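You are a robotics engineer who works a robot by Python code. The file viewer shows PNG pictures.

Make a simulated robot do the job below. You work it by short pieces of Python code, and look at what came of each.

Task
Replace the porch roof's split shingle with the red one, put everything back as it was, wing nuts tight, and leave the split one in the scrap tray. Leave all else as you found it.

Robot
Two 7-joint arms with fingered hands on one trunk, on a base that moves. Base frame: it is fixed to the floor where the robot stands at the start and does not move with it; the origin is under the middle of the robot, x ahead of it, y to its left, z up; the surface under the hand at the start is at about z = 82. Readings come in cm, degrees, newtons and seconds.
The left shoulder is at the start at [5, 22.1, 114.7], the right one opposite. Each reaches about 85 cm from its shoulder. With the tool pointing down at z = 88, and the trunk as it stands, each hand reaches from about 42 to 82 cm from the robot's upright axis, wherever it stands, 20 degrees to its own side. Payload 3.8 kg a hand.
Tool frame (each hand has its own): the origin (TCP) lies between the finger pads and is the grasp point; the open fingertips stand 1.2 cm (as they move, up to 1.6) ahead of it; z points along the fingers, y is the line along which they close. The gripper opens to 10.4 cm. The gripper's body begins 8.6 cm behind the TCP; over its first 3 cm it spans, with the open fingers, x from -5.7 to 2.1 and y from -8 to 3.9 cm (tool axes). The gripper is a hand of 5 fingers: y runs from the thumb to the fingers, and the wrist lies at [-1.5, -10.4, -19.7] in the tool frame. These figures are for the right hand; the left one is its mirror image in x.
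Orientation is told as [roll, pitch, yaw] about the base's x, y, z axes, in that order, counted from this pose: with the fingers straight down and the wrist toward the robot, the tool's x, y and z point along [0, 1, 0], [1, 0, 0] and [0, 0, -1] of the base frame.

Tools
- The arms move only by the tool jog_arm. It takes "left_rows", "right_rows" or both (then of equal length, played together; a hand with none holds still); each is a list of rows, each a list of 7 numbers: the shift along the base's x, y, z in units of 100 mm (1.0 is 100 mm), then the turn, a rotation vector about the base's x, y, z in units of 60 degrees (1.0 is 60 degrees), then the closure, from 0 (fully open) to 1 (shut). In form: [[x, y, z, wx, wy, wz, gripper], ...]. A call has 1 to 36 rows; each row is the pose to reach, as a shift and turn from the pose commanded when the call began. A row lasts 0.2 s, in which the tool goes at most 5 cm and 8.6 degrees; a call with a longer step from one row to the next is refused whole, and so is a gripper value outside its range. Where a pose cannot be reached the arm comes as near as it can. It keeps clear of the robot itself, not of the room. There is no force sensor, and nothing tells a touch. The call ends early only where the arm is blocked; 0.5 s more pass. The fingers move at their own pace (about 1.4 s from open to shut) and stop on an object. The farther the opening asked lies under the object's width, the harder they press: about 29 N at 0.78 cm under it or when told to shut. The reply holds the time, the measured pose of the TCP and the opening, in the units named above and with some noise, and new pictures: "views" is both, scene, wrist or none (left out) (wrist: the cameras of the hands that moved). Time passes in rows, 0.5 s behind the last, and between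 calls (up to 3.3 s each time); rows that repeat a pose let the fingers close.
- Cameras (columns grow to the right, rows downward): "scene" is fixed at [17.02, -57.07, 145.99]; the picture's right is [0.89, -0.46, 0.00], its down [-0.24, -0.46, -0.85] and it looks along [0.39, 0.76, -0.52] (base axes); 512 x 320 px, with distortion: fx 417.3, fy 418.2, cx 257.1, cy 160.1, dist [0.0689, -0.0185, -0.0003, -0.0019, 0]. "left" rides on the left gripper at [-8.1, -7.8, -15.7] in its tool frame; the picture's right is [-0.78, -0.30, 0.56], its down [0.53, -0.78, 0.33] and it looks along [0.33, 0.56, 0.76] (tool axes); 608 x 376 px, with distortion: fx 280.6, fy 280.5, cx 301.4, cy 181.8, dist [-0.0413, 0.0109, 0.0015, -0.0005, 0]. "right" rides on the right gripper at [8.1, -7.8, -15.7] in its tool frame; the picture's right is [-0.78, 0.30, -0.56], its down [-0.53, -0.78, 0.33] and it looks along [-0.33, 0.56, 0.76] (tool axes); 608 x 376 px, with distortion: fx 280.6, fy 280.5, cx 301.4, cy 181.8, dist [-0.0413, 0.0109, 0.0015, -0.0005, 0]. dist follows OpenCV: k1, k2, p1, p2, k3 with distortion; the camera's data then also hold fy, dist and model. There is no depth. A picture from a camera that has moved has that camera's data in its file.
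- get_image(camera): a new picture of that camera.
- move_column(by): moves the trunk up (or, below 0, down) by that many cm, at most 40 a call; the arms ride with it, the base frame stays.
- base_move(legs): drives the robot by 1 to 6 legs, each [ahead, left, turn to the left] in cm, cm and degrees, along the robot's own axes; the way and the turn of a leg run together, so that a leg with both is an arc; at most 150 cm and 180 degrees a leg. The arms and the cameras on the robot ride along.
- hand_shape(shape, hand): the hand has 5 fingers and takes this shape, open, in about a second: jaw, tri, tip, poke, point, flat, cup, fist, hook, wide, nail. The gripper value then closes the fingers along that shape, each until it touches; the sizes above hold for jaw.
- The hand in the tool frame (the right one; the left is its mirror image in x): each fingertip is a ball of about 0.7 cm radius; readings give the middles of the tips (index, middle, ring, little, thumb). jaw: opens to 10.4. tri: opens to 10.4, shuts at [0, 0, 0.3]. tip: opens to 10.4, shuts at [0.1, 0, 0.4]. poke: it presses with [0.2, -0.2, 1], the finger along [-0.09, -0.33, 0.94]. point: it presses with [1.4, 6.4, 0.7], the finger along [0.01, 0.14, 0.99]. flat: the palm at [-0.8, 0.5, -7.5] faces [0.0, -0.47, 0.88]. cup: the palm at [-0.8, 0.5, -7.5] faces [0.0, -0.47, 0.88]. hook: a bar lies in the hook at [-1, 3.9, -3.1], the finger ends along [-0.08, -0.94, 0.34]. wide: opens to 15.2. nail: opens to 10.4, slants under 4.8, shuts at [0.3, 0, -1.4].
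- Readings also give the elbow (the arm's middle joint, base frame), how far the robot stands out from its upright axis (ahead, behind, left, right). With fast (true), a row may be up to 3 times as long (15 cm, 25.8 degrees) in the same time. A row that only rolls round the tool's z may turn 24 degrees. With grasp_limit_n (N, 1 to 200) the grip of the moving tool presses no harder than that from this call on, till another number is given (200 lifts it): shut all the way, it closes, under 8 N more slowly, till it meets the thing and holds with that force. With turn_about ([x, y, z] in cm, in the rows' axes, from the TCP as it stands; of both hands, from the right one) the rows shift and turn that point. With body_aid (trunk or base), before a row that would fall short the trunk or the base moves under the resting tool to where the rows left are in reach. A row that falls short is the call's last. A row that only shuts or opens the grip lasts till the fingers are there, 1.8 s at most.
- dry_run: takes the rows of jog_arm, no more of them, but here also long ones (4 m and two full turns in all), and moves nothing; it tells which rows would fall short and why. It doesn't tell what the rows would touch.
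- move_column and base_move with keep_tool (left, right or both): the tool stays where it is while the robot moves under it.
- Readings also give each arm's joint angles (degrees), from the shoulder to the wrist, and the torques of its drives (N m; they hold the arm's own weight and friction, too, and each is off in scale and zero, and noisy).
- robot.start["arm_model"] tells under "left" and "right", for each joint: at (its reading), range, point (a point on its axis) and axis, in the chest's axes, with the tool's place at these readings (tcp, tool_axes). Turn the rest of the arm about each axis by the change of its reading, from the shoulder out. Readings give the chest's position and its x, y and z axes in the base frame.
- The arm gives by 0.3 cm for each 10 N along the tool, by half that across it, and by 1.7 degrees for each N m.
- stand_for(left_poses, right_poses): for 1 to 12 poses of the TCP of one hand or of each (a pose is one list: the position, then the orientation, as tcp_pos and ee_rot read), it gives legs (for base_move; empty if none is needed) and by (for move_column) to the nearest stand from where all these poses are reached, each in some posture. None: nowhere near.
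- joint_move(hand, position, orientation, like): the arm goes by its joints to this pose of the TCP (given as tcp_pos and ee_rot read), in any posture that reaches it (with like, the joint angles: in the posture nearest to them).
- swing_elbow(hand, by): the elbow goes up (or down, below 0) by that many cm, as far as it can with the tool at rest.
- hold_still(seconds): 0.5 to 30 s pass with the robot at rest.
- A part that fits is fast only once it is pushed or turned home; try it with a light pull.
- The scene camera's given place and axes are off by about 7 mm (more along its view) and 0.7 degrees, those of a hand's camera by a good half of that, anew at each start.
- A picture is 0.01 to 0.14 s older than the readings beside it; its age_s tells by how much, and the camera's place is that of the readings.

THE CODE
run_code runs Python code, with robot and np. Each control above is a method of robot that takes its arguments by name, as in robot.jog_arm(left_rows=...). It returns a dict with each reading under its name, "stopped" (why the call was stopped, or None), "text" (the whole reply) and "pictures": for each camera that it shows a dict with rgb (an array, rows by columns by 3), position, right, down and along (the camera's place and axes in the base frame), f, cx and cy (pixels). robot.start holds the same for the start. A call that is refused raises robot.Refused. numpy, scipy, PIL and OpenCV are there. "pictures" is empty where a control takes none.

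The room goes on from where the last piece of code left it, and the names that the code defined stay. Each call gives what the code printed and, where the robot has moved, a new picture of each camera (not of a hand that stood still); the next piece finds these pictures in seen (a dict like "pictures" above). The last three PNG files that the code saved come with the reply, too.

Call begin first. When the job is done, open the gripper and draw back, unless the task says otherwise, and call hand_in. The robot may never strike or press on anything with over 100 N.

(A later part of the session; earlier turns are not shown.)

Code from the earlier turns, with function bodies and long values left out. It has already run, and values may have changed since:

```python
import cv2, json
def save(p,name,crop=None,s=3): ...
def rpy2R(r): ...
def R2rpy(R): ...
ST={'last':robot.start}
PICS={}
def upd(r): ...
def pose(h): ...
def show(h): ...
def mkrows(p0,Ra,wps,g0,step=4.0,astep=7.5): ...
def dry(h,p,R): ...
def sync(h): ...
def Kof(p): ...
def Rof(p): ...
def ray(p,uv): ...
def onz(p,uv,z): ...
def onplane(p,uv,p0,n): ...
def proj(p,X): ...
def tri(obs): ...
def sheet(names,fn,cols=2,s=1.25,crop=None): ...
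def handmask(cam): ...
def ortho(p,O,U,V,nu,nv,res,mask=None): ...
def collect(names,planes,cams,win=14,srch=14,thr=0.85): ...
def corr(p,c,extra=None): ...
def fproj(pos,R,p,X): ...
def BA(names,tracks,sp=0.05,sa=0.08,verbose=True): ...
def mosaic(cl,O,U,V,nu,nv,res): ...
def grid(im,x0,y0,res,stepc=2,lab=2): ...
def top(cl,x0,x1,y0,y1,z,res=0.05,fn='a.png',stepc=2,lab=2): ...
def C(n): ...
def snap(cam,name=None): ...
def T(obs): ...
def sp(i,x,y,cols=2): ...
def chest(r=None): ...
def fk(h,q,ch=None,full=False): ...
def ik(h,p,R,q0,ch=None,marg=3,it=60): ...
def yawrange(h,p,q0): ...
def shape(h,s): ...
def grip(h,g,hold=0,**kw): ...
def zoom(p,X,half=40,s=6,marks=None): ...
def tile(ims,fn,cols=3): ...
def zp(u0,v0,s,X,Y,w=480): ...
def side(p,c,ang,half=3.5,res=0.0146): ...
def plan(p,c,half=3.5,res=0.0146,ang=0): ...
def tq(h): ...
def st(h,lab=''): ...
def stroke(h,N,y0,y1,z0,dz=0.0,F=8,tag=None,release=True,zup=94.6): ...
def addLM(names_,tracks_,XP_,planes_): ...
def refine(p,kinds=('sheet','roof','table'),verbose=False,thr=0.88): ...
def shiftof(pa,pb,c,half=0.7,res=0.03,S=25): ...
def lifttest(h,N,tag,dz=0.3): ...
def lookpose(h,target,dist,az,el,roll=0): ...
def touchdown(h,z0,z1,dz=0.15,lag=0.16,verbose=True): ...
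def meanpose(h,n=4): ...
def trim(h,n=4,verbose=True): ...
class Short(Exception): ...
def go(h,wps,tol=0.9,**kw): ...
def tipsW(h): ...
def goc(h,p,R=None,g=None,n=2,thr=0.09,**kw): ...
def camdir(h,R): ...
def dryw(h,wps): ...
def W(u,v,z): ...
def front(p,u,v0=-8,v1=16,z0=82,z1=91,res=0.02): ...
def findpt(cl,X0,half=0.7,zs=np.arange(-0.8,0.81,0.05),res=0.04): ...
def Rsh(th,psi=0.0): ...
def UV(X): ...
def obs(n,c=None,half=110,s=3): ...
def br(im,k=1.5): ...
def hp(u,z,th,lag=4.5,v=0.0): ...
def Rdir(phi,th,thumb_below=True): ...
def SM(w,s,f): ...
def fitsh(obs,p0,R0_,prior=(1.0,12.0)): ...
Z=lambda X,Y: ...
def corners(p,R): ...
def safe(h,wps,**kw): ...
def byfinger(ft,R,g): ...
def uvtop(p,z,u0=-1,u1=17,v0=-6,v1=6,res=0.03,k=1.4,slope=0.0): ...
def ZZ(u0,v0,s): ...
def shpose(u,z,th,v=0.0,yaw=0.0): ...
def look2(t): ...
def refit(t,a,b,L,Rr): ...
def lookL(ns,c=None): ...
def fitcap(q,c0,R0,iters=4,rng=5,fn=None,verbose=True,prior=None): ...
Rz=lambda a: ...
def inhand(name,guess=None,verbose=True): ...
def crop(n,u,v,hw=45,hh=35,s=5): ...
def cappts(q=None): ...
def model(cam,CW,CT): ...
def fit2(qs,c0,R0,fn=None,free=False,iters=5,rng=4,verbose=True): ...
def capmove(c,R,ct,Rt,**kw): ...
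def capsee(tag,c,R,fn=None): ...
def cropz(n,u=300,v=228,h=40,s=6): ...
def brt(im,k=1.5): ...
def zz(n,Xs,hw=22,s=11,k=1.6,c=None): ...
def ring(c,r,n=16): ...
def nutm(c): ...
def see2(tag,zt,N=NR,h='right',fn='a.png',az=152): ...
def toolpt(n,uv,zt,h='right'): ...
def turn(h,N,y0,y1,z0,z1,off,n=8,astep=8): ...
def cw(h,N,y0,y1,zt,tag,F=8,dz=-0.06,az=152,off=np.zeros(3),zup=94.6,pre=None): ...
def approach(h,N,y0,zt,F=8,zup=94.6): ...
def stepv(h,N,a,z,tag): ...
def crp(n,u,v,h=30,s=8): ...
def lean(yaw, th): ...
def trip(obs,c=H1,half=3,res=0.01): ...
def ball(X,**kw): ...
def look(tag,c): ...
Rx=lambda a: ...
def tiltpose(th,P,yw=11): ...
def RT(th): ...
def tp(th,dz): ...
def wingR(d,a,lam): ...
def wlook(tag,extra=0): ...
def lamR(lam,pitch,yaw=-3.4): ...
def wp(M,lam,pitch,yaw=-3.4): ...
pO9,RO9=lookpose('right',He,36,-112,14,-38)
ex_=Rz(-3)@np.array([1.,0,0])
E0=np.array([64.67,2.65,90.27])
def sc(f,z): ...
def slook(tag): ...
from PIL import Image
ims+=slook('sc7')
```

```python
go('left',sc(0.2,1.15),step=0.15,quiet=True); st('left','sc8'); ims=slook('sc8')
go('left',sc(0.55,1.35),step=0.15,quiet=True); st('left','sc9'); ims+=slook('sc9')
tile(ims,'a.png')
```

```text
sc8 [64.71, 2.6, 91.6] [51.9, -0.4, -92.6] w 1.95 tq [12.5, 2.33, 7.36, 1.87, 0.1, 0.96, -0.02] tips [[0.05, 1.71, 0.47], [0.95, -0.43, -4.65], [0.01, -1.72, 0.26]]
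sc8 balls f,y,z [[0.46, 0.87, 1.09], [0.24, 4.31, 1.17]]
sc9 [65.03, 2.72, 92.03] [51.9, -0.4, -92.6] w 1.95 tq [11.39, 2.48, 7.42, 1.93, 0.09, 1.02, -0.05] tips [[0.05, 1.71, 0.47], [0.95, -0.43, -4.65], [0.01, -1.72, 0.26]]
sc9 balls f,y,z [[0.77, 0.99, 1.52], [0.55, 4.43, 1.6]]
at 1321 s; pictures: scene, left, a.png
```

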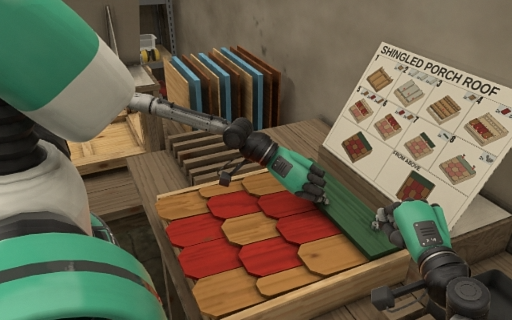

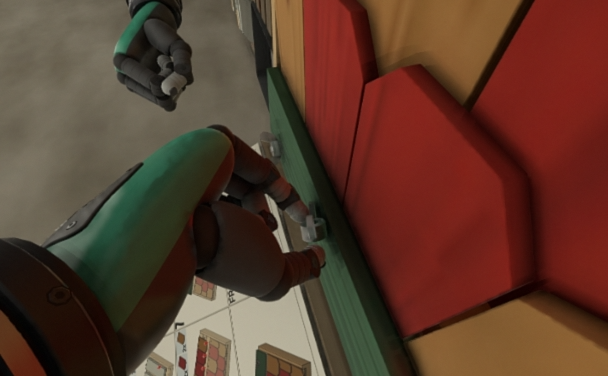

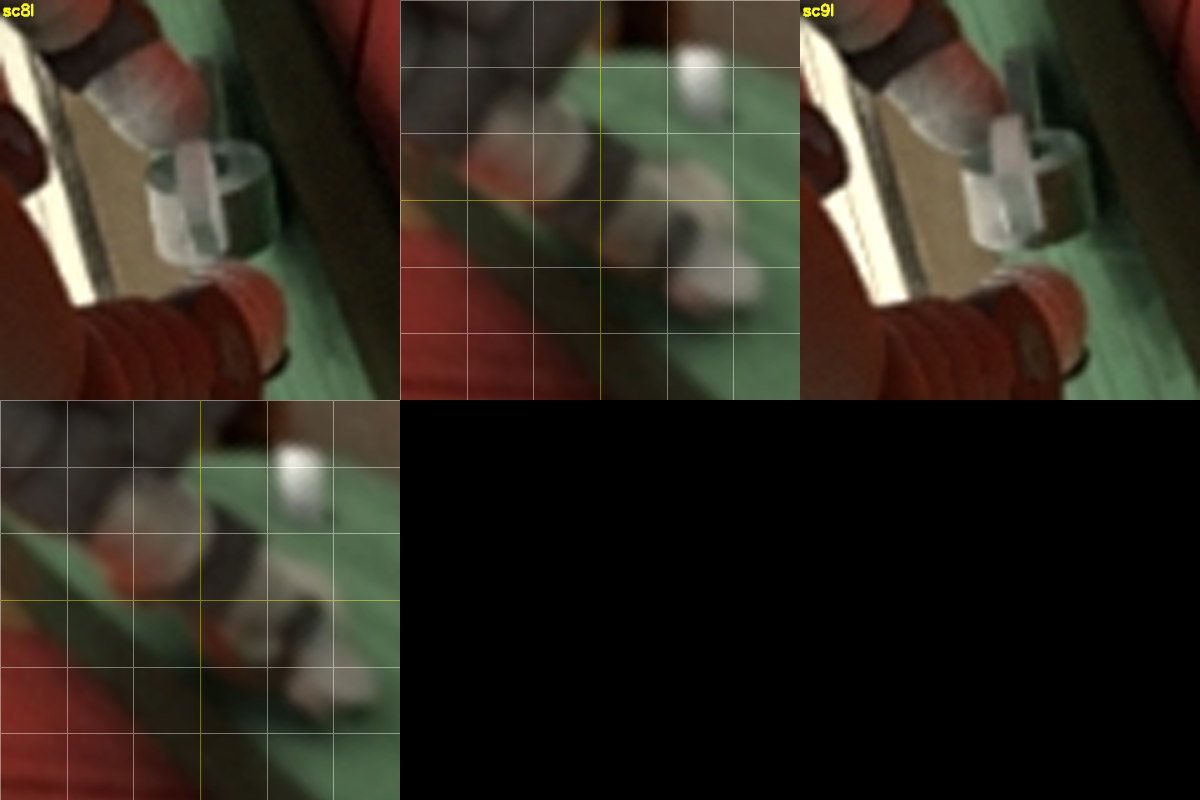

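```python
grip('left',0.65,hold=2); ims=slook('sc10')
go('left',sc(0.0,4.5),step=0.6,quiet=True); ims+=slook('sc11')
tile(ims,'a.png')
```

```text
sc10 balls f,y,z [[0.72, 0.19, 1.45], [0.56, 5.33, 1.48]]
sc11 balls f,y,z [[0.18, 0.26, 4.43], [0.03, 5.4, 4.46]]
at 1324 s; pictures: scene, left, a.png
```

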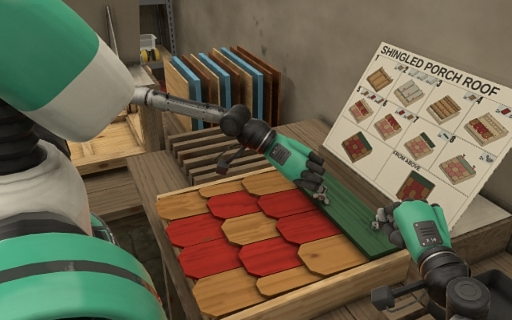

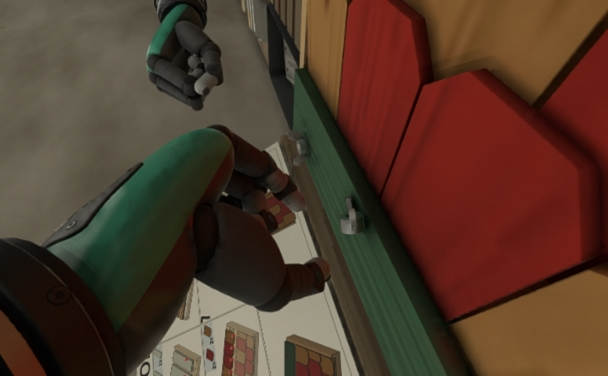

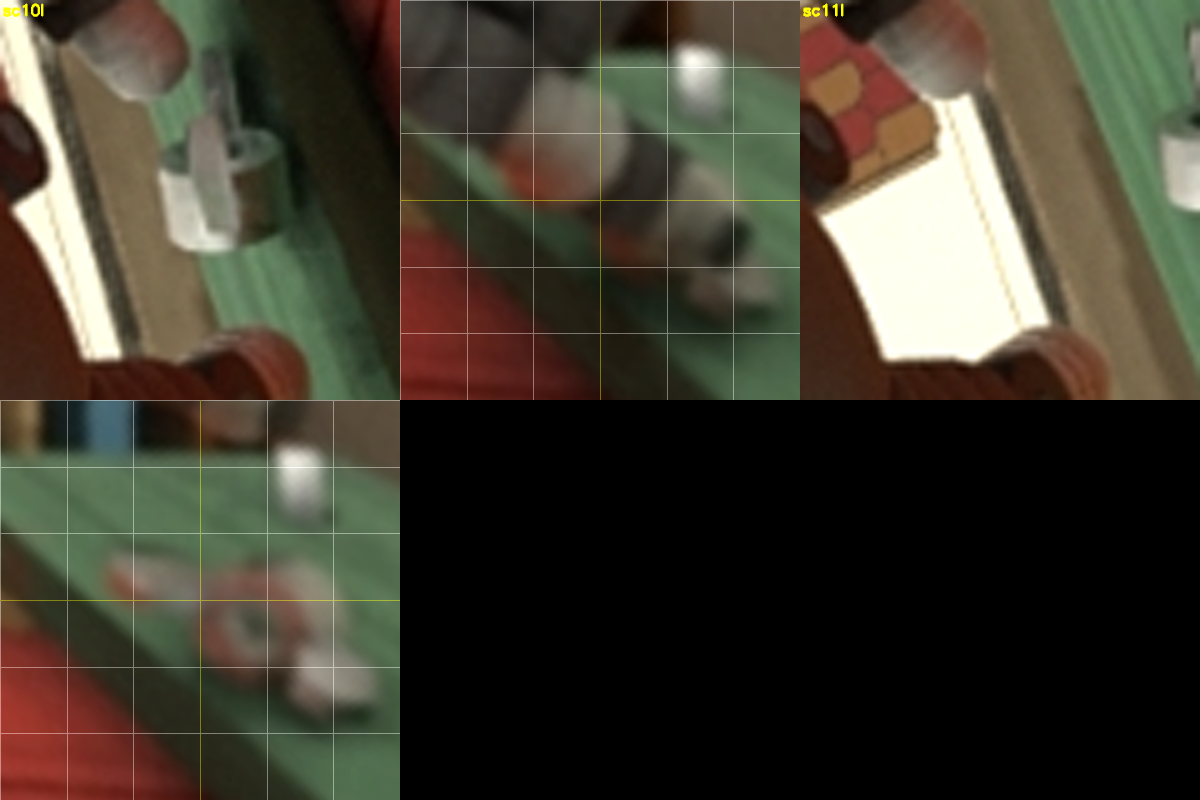

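```python
ims=[]
for t in ['sc3','sc5','sc7']:
    q=C(t+'r'); ims.append(brt(zoom(q,E0+[0.5,0,1],30,8),1.5))
for t in ['sc3','sc5','sc7']:
    q=C(t+'l'); ims.append(brt(zoom(q,E0+[0.5,0,1],30,8),1.7))
tile(ims,'a.png')
print([k for k in PICS.keys()][-120:])
```

```text
['x54', 'x55', 'x56', 'x57r', 'x57l', 'x58l', 'x58r', 'x59l', 'x59r', 'x60l', 'x60r', 'x610l', 'x610r', 'x611l', 'x611r', 'x612l', 'x612r', 'x62l', 'x62r', 'x63l', 'x63r', 'x64l', 'x64r', 'x65l', 'x65r', 'x66l', 'x66r', 'x67l', 'x67r', 'x68l', 'x68r', 'x69l', 'x69r', 'x70l', 'x70r', 'x71l', 'x71r', 'x72l', 'x72r', 'x73l', 'x73r', 'x74l', 'x74r', 'x75l', 'x75r', 'x76l', 'x76r', 'x77l', 'x77r', 'x78l', 'x78r', 'x79l', 'x79r', 'x80l', 'x80r', 'x81l', 'x81r', 'x82l', 'x82r', 'x83l', 'x83r', 'x84l', 'x84r', 'x85l', 'x85r', 'x86l', 'x86r', 'x87l', 'x87r', 'x88l', 'x88r', 'x89l', 'x89r', 'x90l', 'x90r', 'x91', 'x92', 'x93', 'x94', 'x95', 'x96', 'x97', 'x98', 'x99', 'x100', 'x101', 'x102', 'x103', 'x104', 'x105', 'x106', 'x107', 'x108', 's20l', 's20r', 'sc0l', 'sc0r', 'sc0s', 'sc1l', 'sc1r', 'sc2l', 'sc2r', 'sc3l', 'sc3r', 'sc4l', 'sc4r', 'sc5l', 'sc5r', 'sc6l', 'sc6r', 'sc7l', 'sc7r', 'sc8l', 'sc8r', 'sc9l', 'sc9r', 'sc10l', 'sc10r', 'sc11l', 'sc11r']
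at 1324 s; pictures: a.png
```

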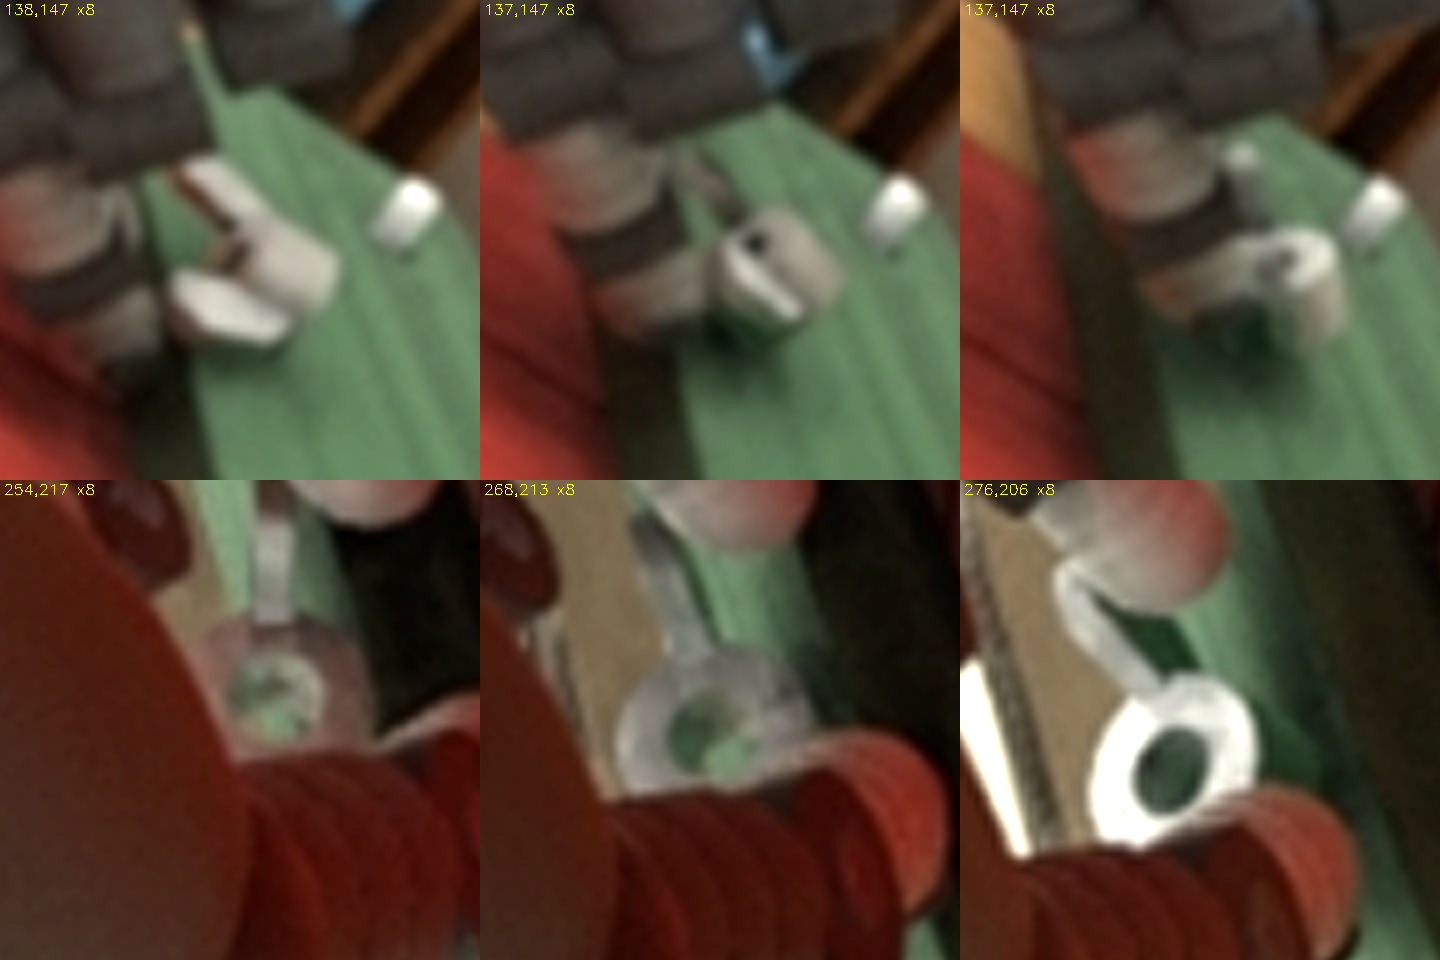

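```python
def px(u0,v0,c,r,s=8): return np.array([u0+(c-(s-1)/2)/s,v0+(r-(s-1)/2)/s])
def rel(X): X=np.array(X); return np.array([(X-E0)@ex_,X[1],X[2]-90.27]).round(2)
for nm,obs in [('sc7 hubtop',[('sc7l',px(276,206,212,292)),('sc7r',px(137,147,322,263))]),
               ('sc5 hubtop',[('sc5l',px(268,213,235,262)),('sc5r',px(137,147,255,262))]),
               ('sc3 hubtop',[('sc3l',px(254,217,277,217)),('sc3r',px(138,147,232,258))]),
               ('sc3 wingend',[('sc3l',px(254,217,272,30)),('sc3r',px(138,147,172,290))]),
               ('sc7 wingend',[('sc7l',px(276,206,112,90)),('sc7r',px(137,147,262,250))])]:
    X=T(obs); print(nm,rel(X[0] if isinstance(X,tuple) else X))
# fingertips seen
for t,uvl,uvr in [('sc7',px(276,206,192,55),px(137,147,235,270))]:
    X=T([(t+'l',uvl),(t+'r',uvr)]); print(rel(X[0] if isinstance(X,tuple) else X))
```

```text
sc7 hubtop [1.4  2.56 1.35]
sc5 hubtop [0.68 2.63 1.02]
sc3 hubtop [0.37 2.5  0.76]
sc3 wingend [-0.43  1.12  0.38]
sc7 wingend [0.1  1.01 1.66]
[-0.04  0.99  1.07]
at 1324 s; pictures: none, as the robot has not moved
```

```python
go('left',[([63.5,3.0,97],None,None),([64.5,3.0,96.5],lean(-93,-10),None)],quiet=True)
snap('left','p1l'); snap('right','p1r'); refine('p1l',kinds=('sheet',),verbose=True); refine('p1r',kinds=('sheet',),verbose=True)
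c=np.array([65.5,2.5,91.2])
tile([brt(plan('p1l',c,3,0.0125),1.4),brt(zoom(C('p1l'),c,30,8),1.4),brt(zoom(C('p1r'),c,30,8),1.4)],'a.png')
```

```text
p1l n 6 corr [ 0.03  0.04 -0.04  0.04  0.04  0.11] res 0.05856836713368807
p1r n 19 corr [ 0.02 -0.02 -0.01  0.    0.   -0.05] res 0.09531027250076818
at 1326 s; pictures: scene, left, a.png
```

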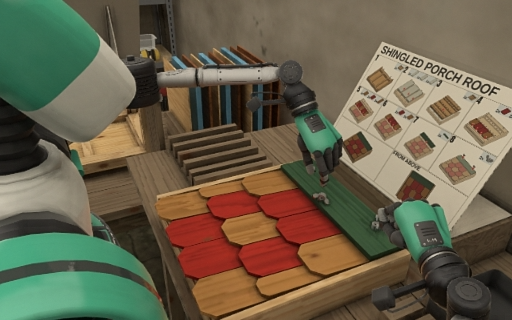

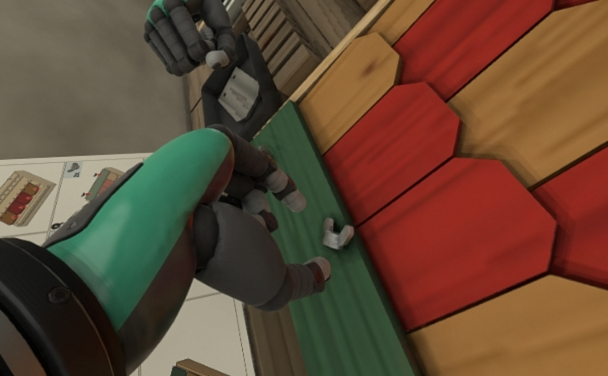

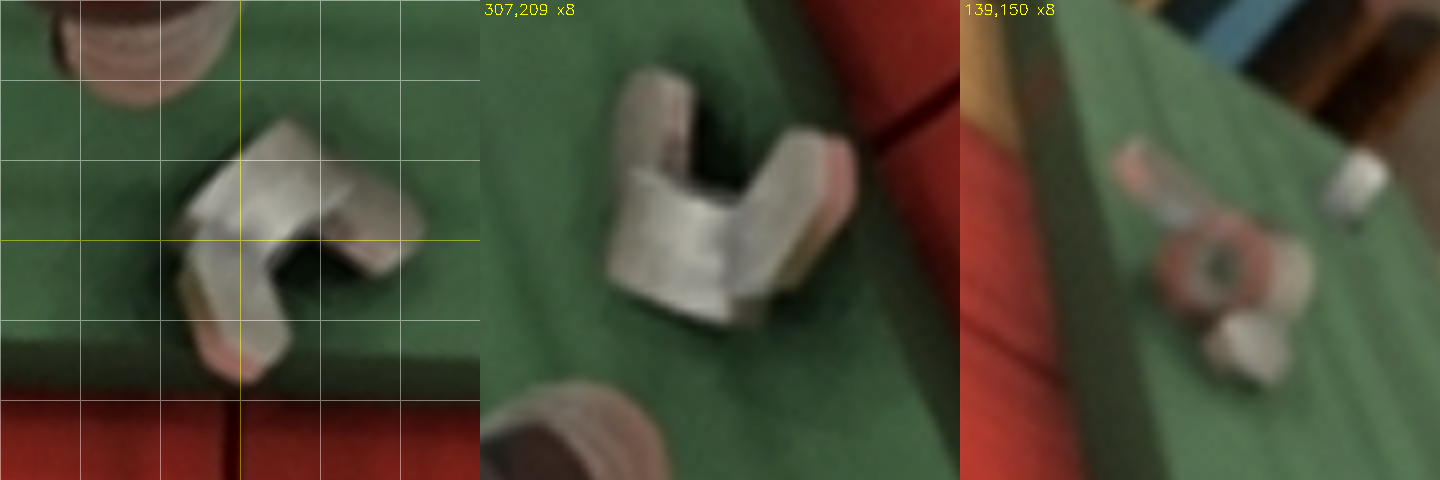

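```python
WO=np.array([(0.92,0.15),(1.55,0.65),(2.08,1.35),(2.05,1.75),(1.6,2.15),(1.2,2.05),(0.68,1.1)])
def nutlines(c,Rn):
    # c: hub centre (h=.55); Rn columns: span, normal, axis
    L=[];a=np.linspace(0,2*np.pi,25)
    for r,hh in [(0.925,0),(0.925,1.1),(0.425,1.1)]: L.append(np.c_[r*np.cos(a),r*np.sin(a),np.full(25,hh)])
    for s in(1,-1):
        for t in(.175,-.175): L.append(np.c_[s*WO[:,0],np.full(len(WO),t),WO[:,1]])
    return [c+(l-[0,0,.55])@Rn.T for l in L]
def lyingR(psi,phi,tilt=0):
    a=np.array([np.cos(np.radians(psi))*np.cos(np.radians(tilt)),np.sin(np.radians(psi))*np.cos(np.radians(tilt)),np.sin(np.radians(tilt))])
    s0=np.cross(a,[0,0,1.]); s0/=np.linalg.norm(s0); u=np.cross(s0,a)
    s=s0*np.cos(np.radians(phi))+u*np.sin(np.radians(phi)); return np.array([s,np.cross(a,s),a]).T
def ovl(n,c,Rn,half=25,s=9.6,k=1.4,cen=None,extra=None,draw=True):
    q=C(n); uv=proj(q,c if cen is None else cen)[0]; u0,v0=int(uv[0])-half,int(uv[1])-half
    M=np.array([[s,0,-u0*s+(s-1)/2],[0,s,-v0*s+(s-1)/2]],float); N=int(round(2*half*s))
    im=brt(cv2.warpAffine(q['rgb'],M,(N,N),flags=cv2.INTER_CUBIC),k); ov=im.copy()
    if draw:
        for l in nutlines(c,Rn):
            P=(np.c_[proj(q,l),np.ones(len(l))]@M.T); cv2.polylines(ov,[np.round(P*16).astype(np.int32)],False,(0,255,255),1,cv2.LINE_AA,4)
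    if extra is not None:
        for X,r in extra:
            P=M@np.r_[proj(q,X)[0],1]; rr=r*280/((X-q['position'])@q['along'])*s; cv2.circle(ov,(int(P[0]),int(P[1])),int(rr),(255,255,0),1,cv2.LINE_AA)
    im=cv2.addWeighted(ov,0.6,im,0.4,0); cv2.putText(im,f'{n} {u0},{v0} x{s}',(3,14),0,0.5,(255,255,0),1); return im
Xh=T([('p1l',px(307,209,232,200)),('p1r',px(139,150,258,265))]); print(Xh)
cn=np.array([65.95,2.3,91.195]); Rn=lyingR(226,21); print(Rn.round(2))
tile([ovl(n,cn,Rn) for n in ['p1l','p1r','sc11l']],'a.png')
```

```text
(array([65.53,  1.92, 91.13]), [0.05, 0.05])
[[-0.67 -0.26 -0.69]
 [ 0.65  0.25 -0.72]
 [ 0.36 -0.93  0.  ]]
at 1326 s; pictures: a.png
```

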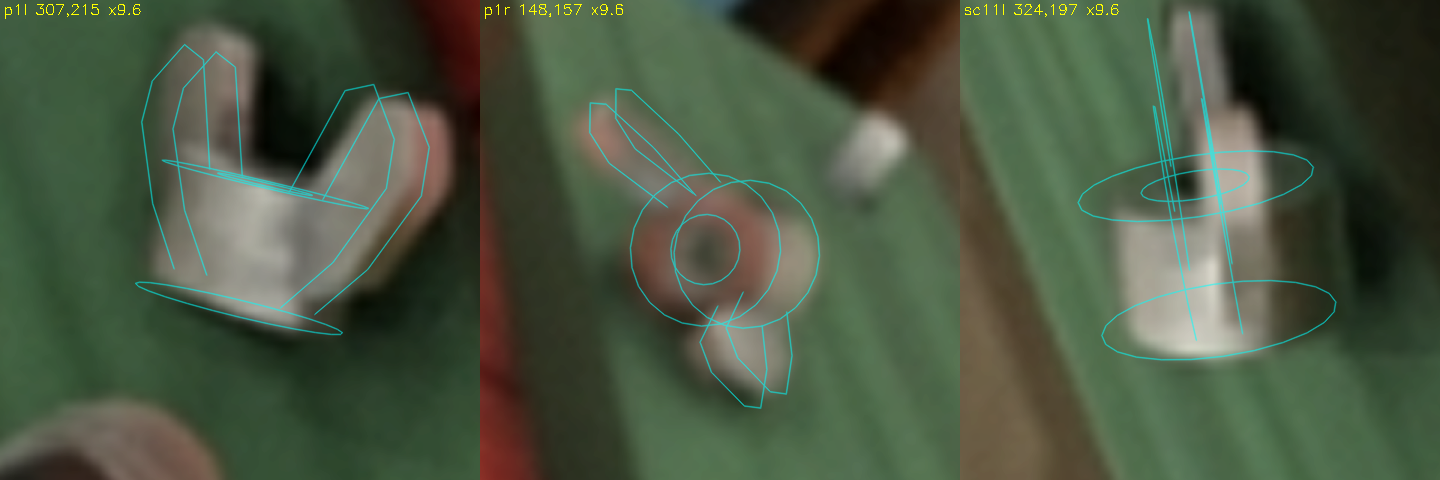

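```python
WO=np.array([(0.9,0.12),(1.5,0.6),(2.05,1.4),(2.03,1.8),(1.6,2.17),(1.15,2.1),(0.66,1.1)])
def nutlines(c,Rn):
    L=[];a=np.linspace(0,2*np.pi,25)
    for r,hh in [(0.89,0),(0.89,1.1),(0.42,1.1)]: L.append(np.c_[r*np.cos(a),r*np.sin(a),np.full(25,hh)])
    for s in(1,-1):
        for t in(.175,-.175): L.append(np.c_[s*WO[:,0],np.full(len(WO),t),WO[:,1]])
    return [c+(l-[0,0,.55])@Rn.T for l in L]
cn=np.array([65.85,2.29,91.13]); Rn=lyingR(226,17)
tile([ovl(n,cn,Rn) for n in ['p1l','p1r','sc11l']],'a.png')
for r,hh in [(1.45,1.4),(1.6,1.55),(1.85,1.95)]: print(rel(cn+Rn@[r,0,hh-.55]),rel(cn+Rn@[-r,0,hh-.55]))
```

```text
[-0.41  2.64  1.28] [1.69 0.72 0.44]
[-0.61  2.63  1.33] [1.7  0.51 0.39]
[-1.06  2.51  1.4 ] [1.61 0.05 0.32]
at 1326 s; pictures: a.png
```

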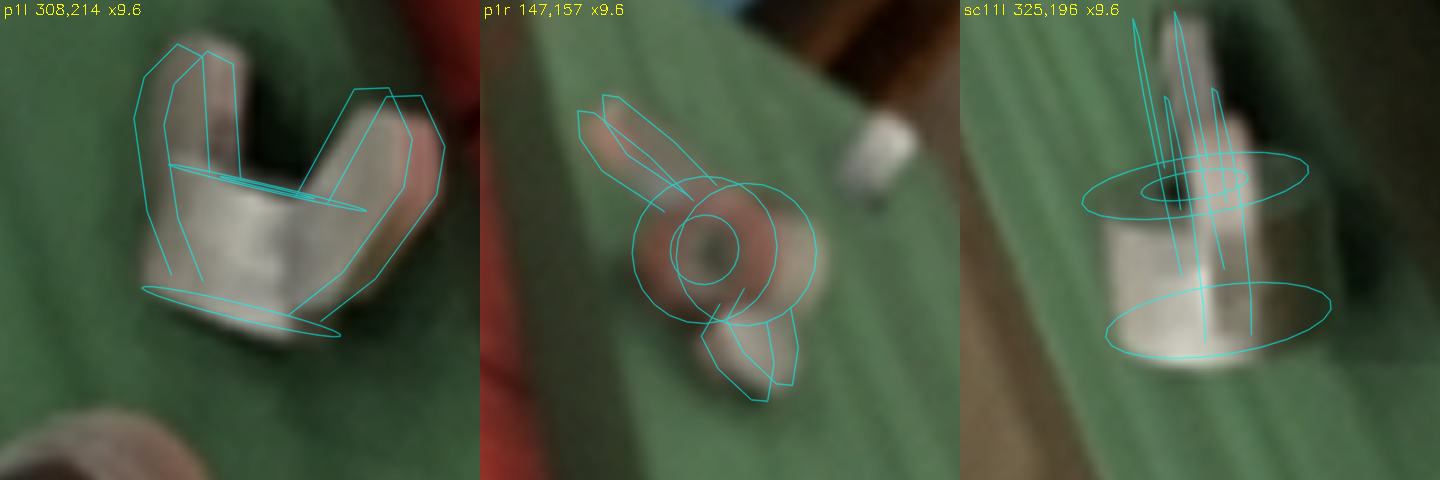

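```python
cn=np.array([65.92,2.33,91.17]); Rn=lyingR(228,16,-7)
tile([ovl(n,cn,Rn) for n in ['p1l','p1r','sc11l']],'a.png')
for r,hh in [(1.45,1.4),(1.6,1.55),(1.85,1.95)]: print(rel(cn+Rn@[r,0,hh-.55]),rel(cn+Rn@[-r,0,hh-.55]))
print(min(l[:,2].min() for l in nutlines(cn,Rn))-90.27)
```

```text
[-0.38  2.6   1.19] [1.85 0.81 0.4 ]
[-0.59  2.58  1.22] [1.87 0.6  0.34]
[-1.03  2.44  1.24] [1.81 0.15 0.22]
-0.050259672901702857
at 1326 s; pictures: a.png
```

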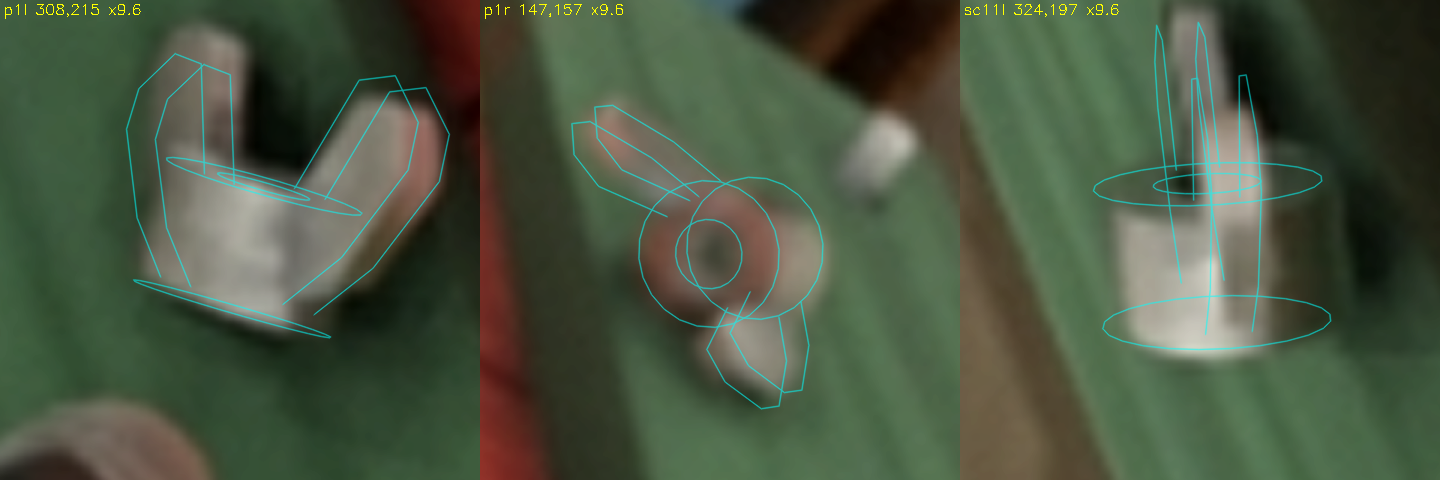

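```python
from scipy.optimize import minimize, least_squares
def silh(q,c,Rn,u0,v0,half,ss=4,WOx=None,rh=0.89):
    WOx=WO if WOx is None else WOx
    a=np.linspace(0,2*np.pi,24,endpoint=False)
    parts=[np.r_[np.c_[rh*np.cos(a),rh*np.sin(a),np.zeros(24)],np.c_[rh*np.cos(a),rh*np.sin(a),np.full(24,1.1)]]]
    for s in(1,-1): parts.append(np.concatenate([np.c_[s*WOx[:,0],np.full(len(WOx),t),WOx[:,1]] for t in(.175,-.175)]))
    n=2*half; yy,xx=np.mgrid[0:n,0:n]; P=np.c_[xx.ravel()+u0,yy.ravel()+v0].astype(float); sd=np.full(n*n,1e3)
    for p_ in parts:
        uv=proj(q,c+(p_-[0,0,.55])@Rn.T); H=uv[cv2.convexHull(uv.astype(np.float32),returnPoints=False)[:,0]]
        e=np.roll(H,-1,0)-H; nn=np.c_[e[:,1],-e[:,0]]; nn/=np.linalg.norm(nn,axis=1)[:,None]+1e-9
        if ((H.mean(0)-H)*nn).sum(1).mean()>0: nn=-nn
        sd=np.minimum(sd,(P@nn.T-(H*nn).sum(1)).max(1))
    return sd.reshape(n,n)
def nutmask(q,u0,v0,half):
    im=q['rgb'][v0:v0+2*half,u0:u0+2*half].astype(float); r=(im[...,0]-im[...,1])/(im[...,0]+im[...,1]+6)
    bg=np.median(r); return np.clip((r-bg-0.03)/(-0.0-bg-0.03),0,1)
def fitlying(names,c0,psi,phi,tilt=0,half=22,shape_=False,tw=3):
    D=[]
    for n in names:
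        q=C(n);uv=proj(q,c0)[0];u0,v0=int(uv[0])-half,int(uv[1])-half
        sd=silh(q,c0,lyingR(psi,phi,tilt),u0,v0,half); D.append((q,u0,v0,nutmask(q,u0,v0,half),sd<4))
    def f(e):
        W_=WO+e[6:6+WO.size].reshape(-1,2) if shape_ else WO; rh=0.89+(e[-1] if shape_ else 0); out=[]
        for q,u0,v0,m,w in D:
            sd=silh(q,c0+e[:3],lyingR(psi+e[3],phi+e[4],tilt+e[5]),u0,v0,half,WOx=W_,rh=rh); out.append((1/(1+np.exp(np.clip((sd-0.35)/0.45,-30,30)))-m)[w])
        return np.r_[np.concatenate(out),e[5]/tw,e[6:]/0.3]
    e=least_squares(f,np.zeros(6+(WO.size+1 if shape_ else 0)),diff_step=None,x_scale=np.r_[[.1]*3,[3]*3,[.1]*(WO.size+1 if shape_ else 0)],loss='soft_l1',f_scale=0.3).x
    print('c',(c0+e[:3]).round(2),'psi,phi,tilt',np.round([psi+e[3],phi+e[4],tilt+e[5]],1))
    if shape_: print((WO+e[6:6+WO.size].reshape(-1,2)).round(2).tolist(),0.89+e[-1])
    return c0+e[:3],lyingR(psi+e[3],phi+e[4],tilt+e[5]),e
cn,Rn,e=fitlying(['p1l','p1r','sc11l'],np.array([65.87,2.3,91.15]),224,18,shape_=True,tw=10)
WO0=WO.copy(); WO=WO+e[6:6+WO.size].reshape(-1,2)
tile([ovl(n,cn,Rn) for n in ['p1l','p1r','sc11l']],'a.png')
for r,hh in [(1.45,1.4),(1.6,1.55),(1.85,1.95)]: print(rel(cn+Rn@[r,0,hh-.55]),rel(cn+Rn@[-r,0,hh-.55]))
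```

```text
c [65.91  2.35 91.14] psi,phi,tilt [221.4  17.5  -5.2]
[[0.87, 0.06], [1.48, 0.68], [1.96, 1.36], [1.97, 1.74], [1.67, 2.36], [1.14, 2.12], [0.4, 1.15]] 0.7284308854025249
[-0.34  2.8   1.22] [1.65 0.78 0.36]
[-0.55  2.81  1.26] [1.64 0.58 0.3 ]
[-1.01  2.72  1.29] [1.53 0.14 0.19]
at 1326 s; pictures: a.png
```

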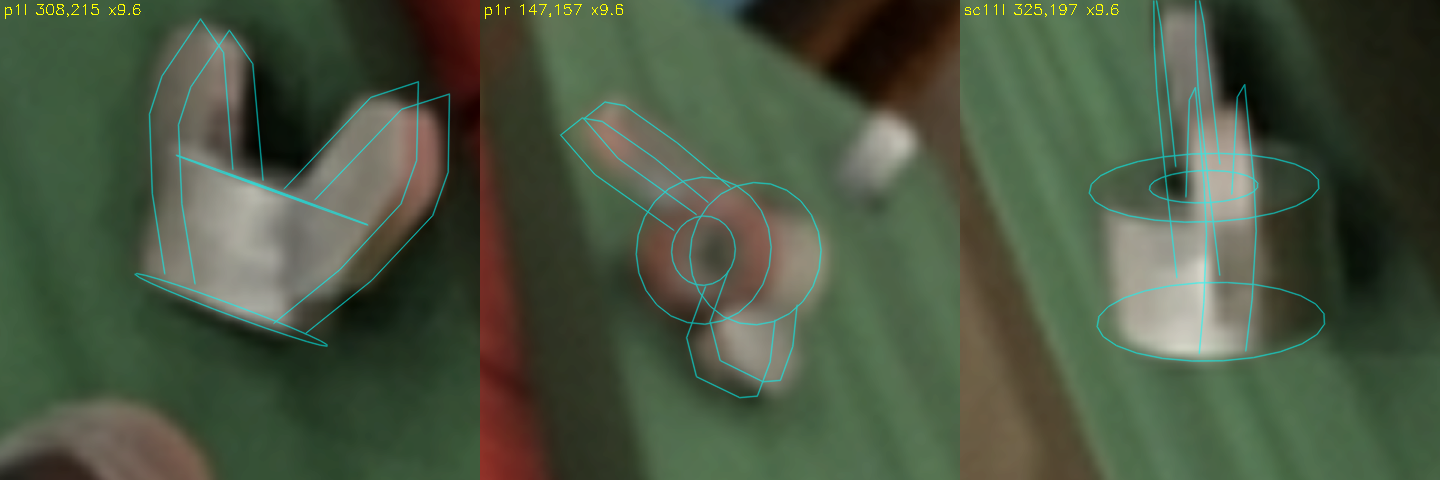

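```python
WO=WO0.copy(); cn=np.array([65.89,2.32,91.15]); Rn=lyingR(223.5,17.5,-3)
go('left',[([62,5,104],None,None),([60,10,108],lean(-45,0),None)],quiet=True)
go('right',(pO9+[-4,-6,8],None,None),quiet=True)
print(ST['last']['text'])
```

```text
time: 1329.0
left_tcp_pos: [59.95, 9.98, 108.12]
left_ee_rot: [0.1, 0.0, -44.7]
left_grip_width: 3.71
left_shape: tip
left_fingertips: [[0.01, 2.55, 0.37], [0.95, -0.43, -4.65], [2.52, -0.69, -5.46], [3.7, -0.9, -6.04], [-0.04, -2.61, 0.3]]
left_joint angles: [106.7, 65.6, -82.6, 100.4, 102.5, -68.4, -9.1]
left_joint torques: [12.63, -0.21, 7.23, 0.0, 0.05, 0.65, -0.06]
left_elbow: [26.32, 34.95, 118.9]
right_tcp_pos: [62.74, -23.06, 105.93]
right_ee_rot: [-10.0, -53.8, 75.8]
right_grip_width: 0.01
right_shape: fist
right_fingertips: [[0.5, -0.61, -5.71], [-0.91, -0.7, -5.74], [-2.55, -0.86, -6.34], [-3.76, -0.93, -6.72], [1.85, 1.77, -1.85]]
right_joint angles: [43.2, 48.7, -29.7, 98.4, 131.9, -43.3, -72.4]
right_joint torques: [11.67, 4.33, 7.09, 3.19, 0.85, 0.32, -0.03]
right_elbow: [25.63, -56.17, 101.31]
right joints allow a turn about the tool's z of: [30.0, -140.0]
trunk travel left (down, up): [-23.8, 21.8]
robot x, y, heading: [7.09, -12.68, -0.2]
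stands out: [59.3, 38.3, 54.3, 51.0]
chest position: [7.92, -13.02, 116.66]
chest axes: [[0.9921, -0.0017, -0.1251], [0.0017, 1.0, 0.0], [0.1251, -0.0002, 0.9921]]
at 1329 s; pictures: scene, right, left
```

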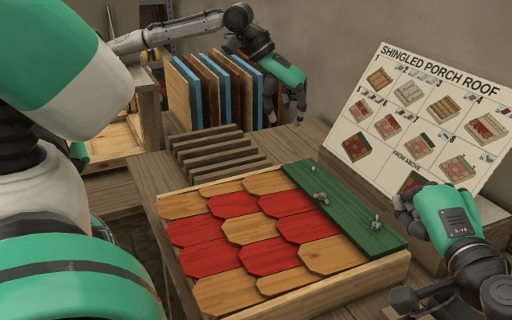

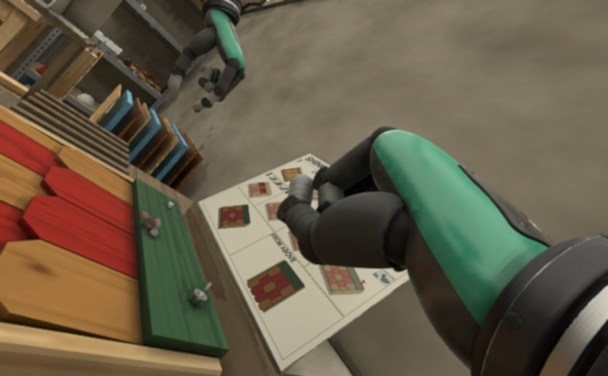

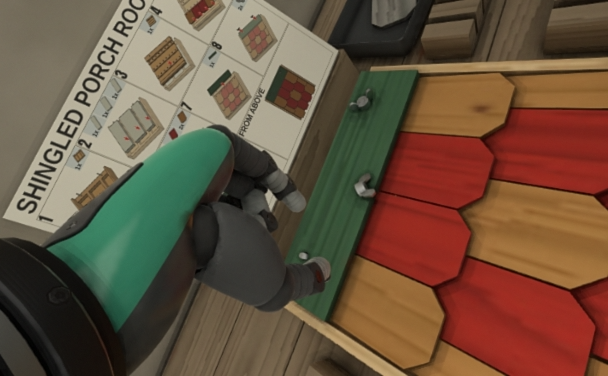

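```python
safe('right',[([60,-24,108],rpy2R([0,-45,40]),None),([62,-20,106],rpy2R([0,-50,5]),None)],quiet=True)
r=upd(robot.base_move(legs=[[0,12.0,0.2]])); sync('left'); sync('right'); print(r['text'])
```

```text
time: 1333.3
left_tcp_pos: [59.92, 22.03, 108.07]
left_ee_rot: [0.2, 0.1, -44.6]
left_grip_width: 3.71
left_shape: tip
left_fingertips: [[0.01, 2.55, 0.37], [0.95, -0.43, -4.65], [2.52, -0.69, -5.46], [3.7, -0.9, -6.04], [-0.04, -2.61, 0.3]]
left_joint angles: [106.8, 65.7, -82.6, 100.4, 102.6, -68.5, -9.1]
left_joint torques: [12.76, -0.71, 7.11, -0.12, -0.08, 0.57, -0.02]
left_elbow: [26.33, 46.75, 119.05]
right_tcp_pos: [61.99, -8.09, 105.9]
right_ee_rot: [0.2, -50.0, 4.5]
right_grip_width: 0.01
right_shape: fist
right_fingertips: [[0.5, -0.61, -5.71], [-0.91, -0.7, -5.74], [-2.55, -0.86, -6.34], [-3.76, -0.93, -6.72], [1.85, 1.77, -1.85]]
right_joint angles: [41.9, 35.4, -46.7, 130.9, -17.9, -69.8, 58.5]
right_joint torques: [9.8, 1.27, 5.73, 4.1, -0.74, 0.7, -0.02]
right_elbow: [27.56, -38.15, 96.8]
trunk travel left (down, up): [-23.8, 21.8]
robot x, y, heading: [7.28, -0.82, -0.1]
stands out: [58.7, 38.3, 54.1, 44.1]
chest position: [7.87, -1.01, 116.55]
chest axes: [[0.9921, -0.0005, -0.1257], [0.0007, 1.0, 0.0022], [0.1257, -0.0022, 0.9921]]
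at 1333 s; pictures: scene, right, left
```

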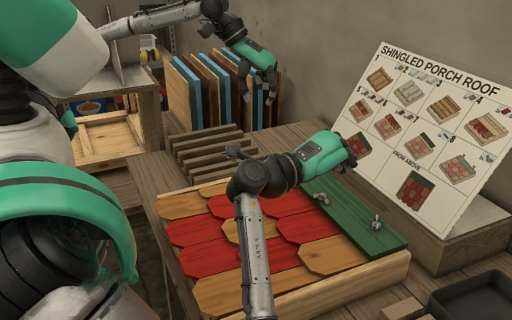

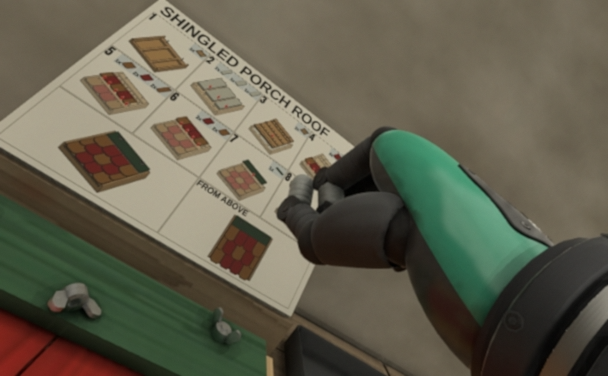

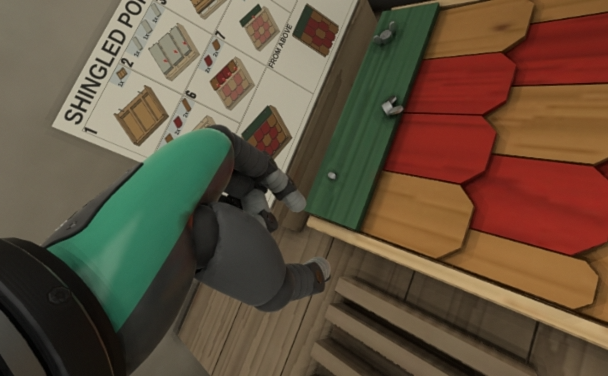

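```python
def Rpinch(m,az,el):
    z=np.array([np.cos(np.radians(el))*np.cos(np.radians(az)),np.cos(np.radians(el))*np.sin(np.radians(az)),-np.sin(np.radians(el))])
    y=m-z*(m@z); y/=np.linalg.norm(y); return np.array([np.cross(y,z),y,z]).T
mN=-Rn[:,1]; Pw=cn+Rn@[1.58,0,1.52-.55]; Rg=Rpinch(mN,10,28); pg=Pw-Rg@[0,0,0.35]
print(mN.round(2),rel(Pw),R2rpy(Rg).round(1),pg.round(2),'mismatch',np.degrees(np.arccos(mN@Rg[:,1])))
print('wrist',(pg+Rg@[-1.5,-10.4,-19.7]).round(1),'cam',(pg+Rg@[8.1,-7.8,-15.7]).round(1),'nut axis in tool',(Rg.T@Rn[:,2]).round(2))
print(dryw('right',[(pg+[-3,0,8],Rg,None),(pg+[-3,0,0.5],Rg,None),(pg,Rg,None)]))
for az,el,roll in [(95,14,45),(100,14,45),(85,14,45),(95,14,30),(110,16,45)]:
    p,R=lookpose('left',Pw,31,az,el,roll); print(az,el,roll,p.round(1),R2rpy(R).round(0),'wrist',(p+R@[1.5,-10.4,-19.7]).round(1),dryw('left',[(p,R,None)])[:200])
print(pO9,R2rpy(RO9))
# roof heights seen earlier
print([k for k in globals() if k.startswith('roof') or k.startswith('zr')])
```

```text
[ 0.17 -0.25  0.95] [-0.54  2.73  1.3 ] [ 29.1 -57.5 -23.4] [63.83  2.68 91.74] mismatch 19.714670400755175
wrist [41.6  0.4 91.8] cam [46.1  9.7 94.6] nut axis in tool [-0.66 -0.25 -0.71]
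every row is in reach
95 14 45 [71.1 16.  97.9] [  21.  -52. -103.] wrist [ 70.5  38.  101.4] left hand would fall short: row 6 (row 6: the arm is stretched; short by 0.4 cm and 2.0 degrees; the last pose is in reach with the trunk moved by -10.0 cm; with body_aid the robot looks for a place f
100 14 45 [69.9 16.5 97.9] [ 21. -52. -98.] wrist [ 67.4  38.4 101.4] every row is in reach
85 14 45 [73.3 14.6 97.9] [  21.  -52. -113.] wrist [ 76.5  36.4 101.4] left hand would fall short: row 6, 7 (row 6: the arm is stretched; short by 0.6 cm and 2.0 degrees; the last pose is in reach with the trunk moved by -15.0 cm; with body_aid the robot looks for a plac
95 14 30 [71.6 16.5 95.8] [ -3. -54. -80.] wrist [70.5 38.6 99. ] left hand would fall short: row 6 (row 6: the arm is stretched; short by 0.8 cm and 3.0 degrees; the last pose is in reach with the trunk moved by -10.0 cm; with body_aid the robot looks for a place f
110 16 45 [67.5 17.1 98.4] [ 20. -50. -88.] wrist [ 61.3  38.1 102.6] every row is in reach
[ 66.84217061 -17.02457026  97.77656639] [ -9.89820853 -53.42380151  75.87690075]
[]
at 1333 s; pictures: scene
```

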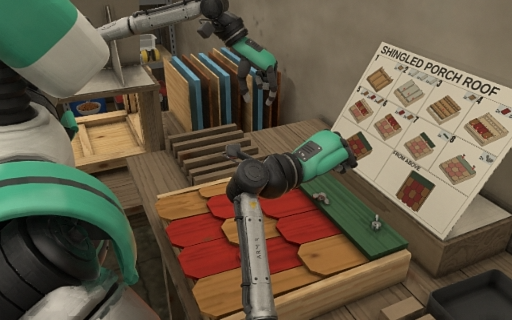

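```python
Rg=Rpinch(mN,2,26); pg=Pw-Rg@[0,0,0.35]
print(R2rpy(Rg).round(1),pg.round(2),'mismatch',np.degrees(np.arccos(mN@Rg[:,1])),'wrist',(pg+Rg@[-1.5,-10.4,-19.7]).round(1),'axis in tool',(Rg.T@Rn[:,2]).round(2))
shape('left','fist')
pO10,RO10=lookpose('left',Pw,33,102,14,42)
safe('left',[(pO10+[-3,2,7],RO10,None),(pO10,None,None)],quiet=True)
shape('right','tip')
safe('right',(pg+[-3,0,9],Rg,0.82),quiet=True,hold=3)
print(ST['last']['text'])
```

```text
[ 28.8 -60.  -30.4] [63.82  2.72 91.73] mismatch 15.78454817025968 wrist [41.5  3.3 91. ] axis in tool [-0.74 -0.18 -0.65]
time: 1340.6
left_tcp_pos: [69.28, 18.84, 98.07]
left_ee_rot: [16.2, -52.9, -92.1]
left_grip_width: 0.0
left_shape: fist
left_fingertips: [[-0.49, -0.52, -5.78], [0.96, -0.64, -5.72], [2.48, -0.89, -6.27], [3.74, -1.0, -6.77], [-1.98, 1.8, -1.94]]
left_joint angles: [61.6, 36.1, -37.7, 46.7, 141.2, -81.7, -100.4]
left_joint torques: [16.65, 4.59, 4.56, 4.83, 1.05, -0.03, -0.06]
left_elbow: [33.19, 37.28, 103.84]
right_tcp_pos: [60.83, 2.94, 100.83]
right_ee_rot: [28.3, -60.2, -30.0]
right_grip_width: 1.92
right_shape: tip
right_fingertips: [[0.15, 1.64, 0.37], [-0.87, -0.41, -4.75], [-2.62, -0.69, -5.65], [-3.66, -0.78, -6.24], [0.03, -1.66, 0.29]]
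right_joint angles: [35.9, 11.3, -63.5, 109.3, -63.2, -76.5, 85.5]
right_joint torques: [10.43, -3.38, 4.11, 5.67, -0.92, 0.33, -0.08]
right_elbow: [27.09, -26.15, 91.02]
right joints allow a turn about the tool's z of: [50.0, -330.0]
trunk travel left (down, up): [-23.8, 21.8]
robot x, y, heading: [7.28, -0.81, -0.1]
stands out: [66.3, 38.3, 45.9, 32.1]
chest position: [7.89, -0.72, 116.61]
chest axes: [[0.992, -0.0005, -0.1259], [0.0005, 1.0, 0.0001], [0.1259, -0.0001, 0.992]]
at 1341 s; pictures: scene, right, left
```

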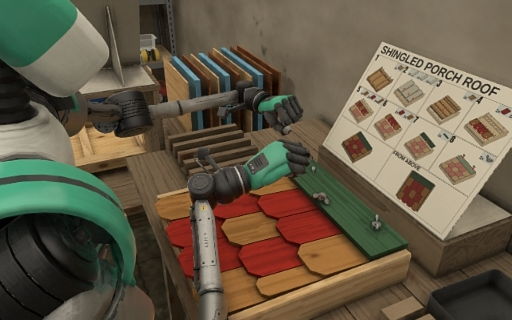

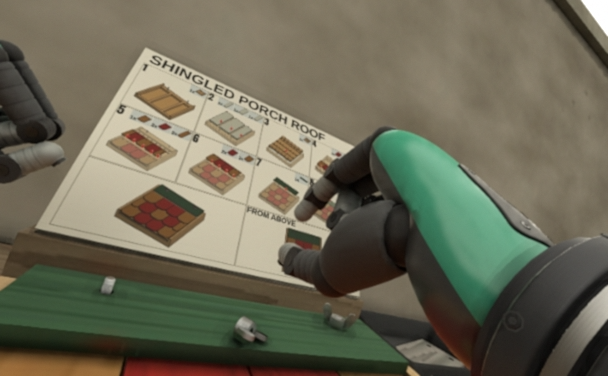

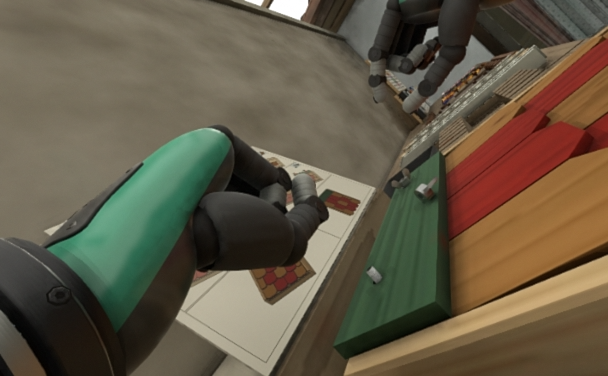

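```python
print([ (j['range']) for j in robot.start['arm_model']['right']['joints']] if 'joints' in robot.start['arm_model']['right'] else robot.start['arm_model']['right'])
r=upd(robot.swing_elbow(hand='right',by=9)); print([l for l in r['text'].split('\n') if l.startswith('right') or 'short' in l])
snap('scene','p2s'); snap('left','p2l'); snap('right','p2r')
Image.fromarray(cv2.resize(PICS['p2s']['rgb'],None,fx=2,fy=2,interpolation=cv2.INTER_CUBIC)).save('a.png')
```

```text
{'at': [50.15, 30.65, -23.81, 127.33, 33.46, -114.88, 40.18], 'range': [[-66.0, 170.0], [-23.0, 147.0], [-147.0, 147.0], [2.0, 144.0], [-164.0, 164.0], [-115.0, 115.0], [-172.0, 172.0]], 'point': [[3.97, -15.21, 0.02], [3.97, -22.12, 0.02], [9.76, -26.58, -4.81], [25.46, -35.97, -14.38], [30.36, -30.41, -6.39], [34.62, -17.35, 11.19], [38.52, -17.35, 7.31]], 'axis': [[0.0, -1.0, -0.0001], [-0.6406, 0.0, -0.7679], [0.6606, -0.5097, -0.5511], [-0.0994, -0.7871, 0.6088], [0.1911, 0.5853, 0.788], [0.4554, -0.764, 0.4571], [0.7085, 0.0001, -0.7057]], 'slides': [False, False, False, False, False, False, False], 'tcp': [47.74, -15.85, -6.87], 'tool_axes': [[0.0, 1.0, 0.0001], [0.99, 0.0, 0.1411], [0.1411, 0.0001, -0.99]]}
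['right_tcp_pos: [60.85, 2.94, 100.78]', 'right_ee_rot: [28.4, -60.3, -30.1]', 'right_grip_width: 1.8', 'right_shape: tip', 'right_fingertips: [[0.15, 1.64, 0.37], [-0.87, -0.41, -4.75], [-2.49, -0.67, -5.53], [-3.66, -0.78, -6.24], [0.0, -1.78, 0.29]]', 'right_joint angles: [61.2, 18.2, -85.8, 109.2, -45.3, -95.1, 99.0]', 'right_joint torques: [10.88, -2.62, 6.72, 3.58, -0.95, 0.0, -0.08]', 'right_elbow: [35.38, -29.21, 99.21]']
at 1342 s; pictures: scene, a.png
```

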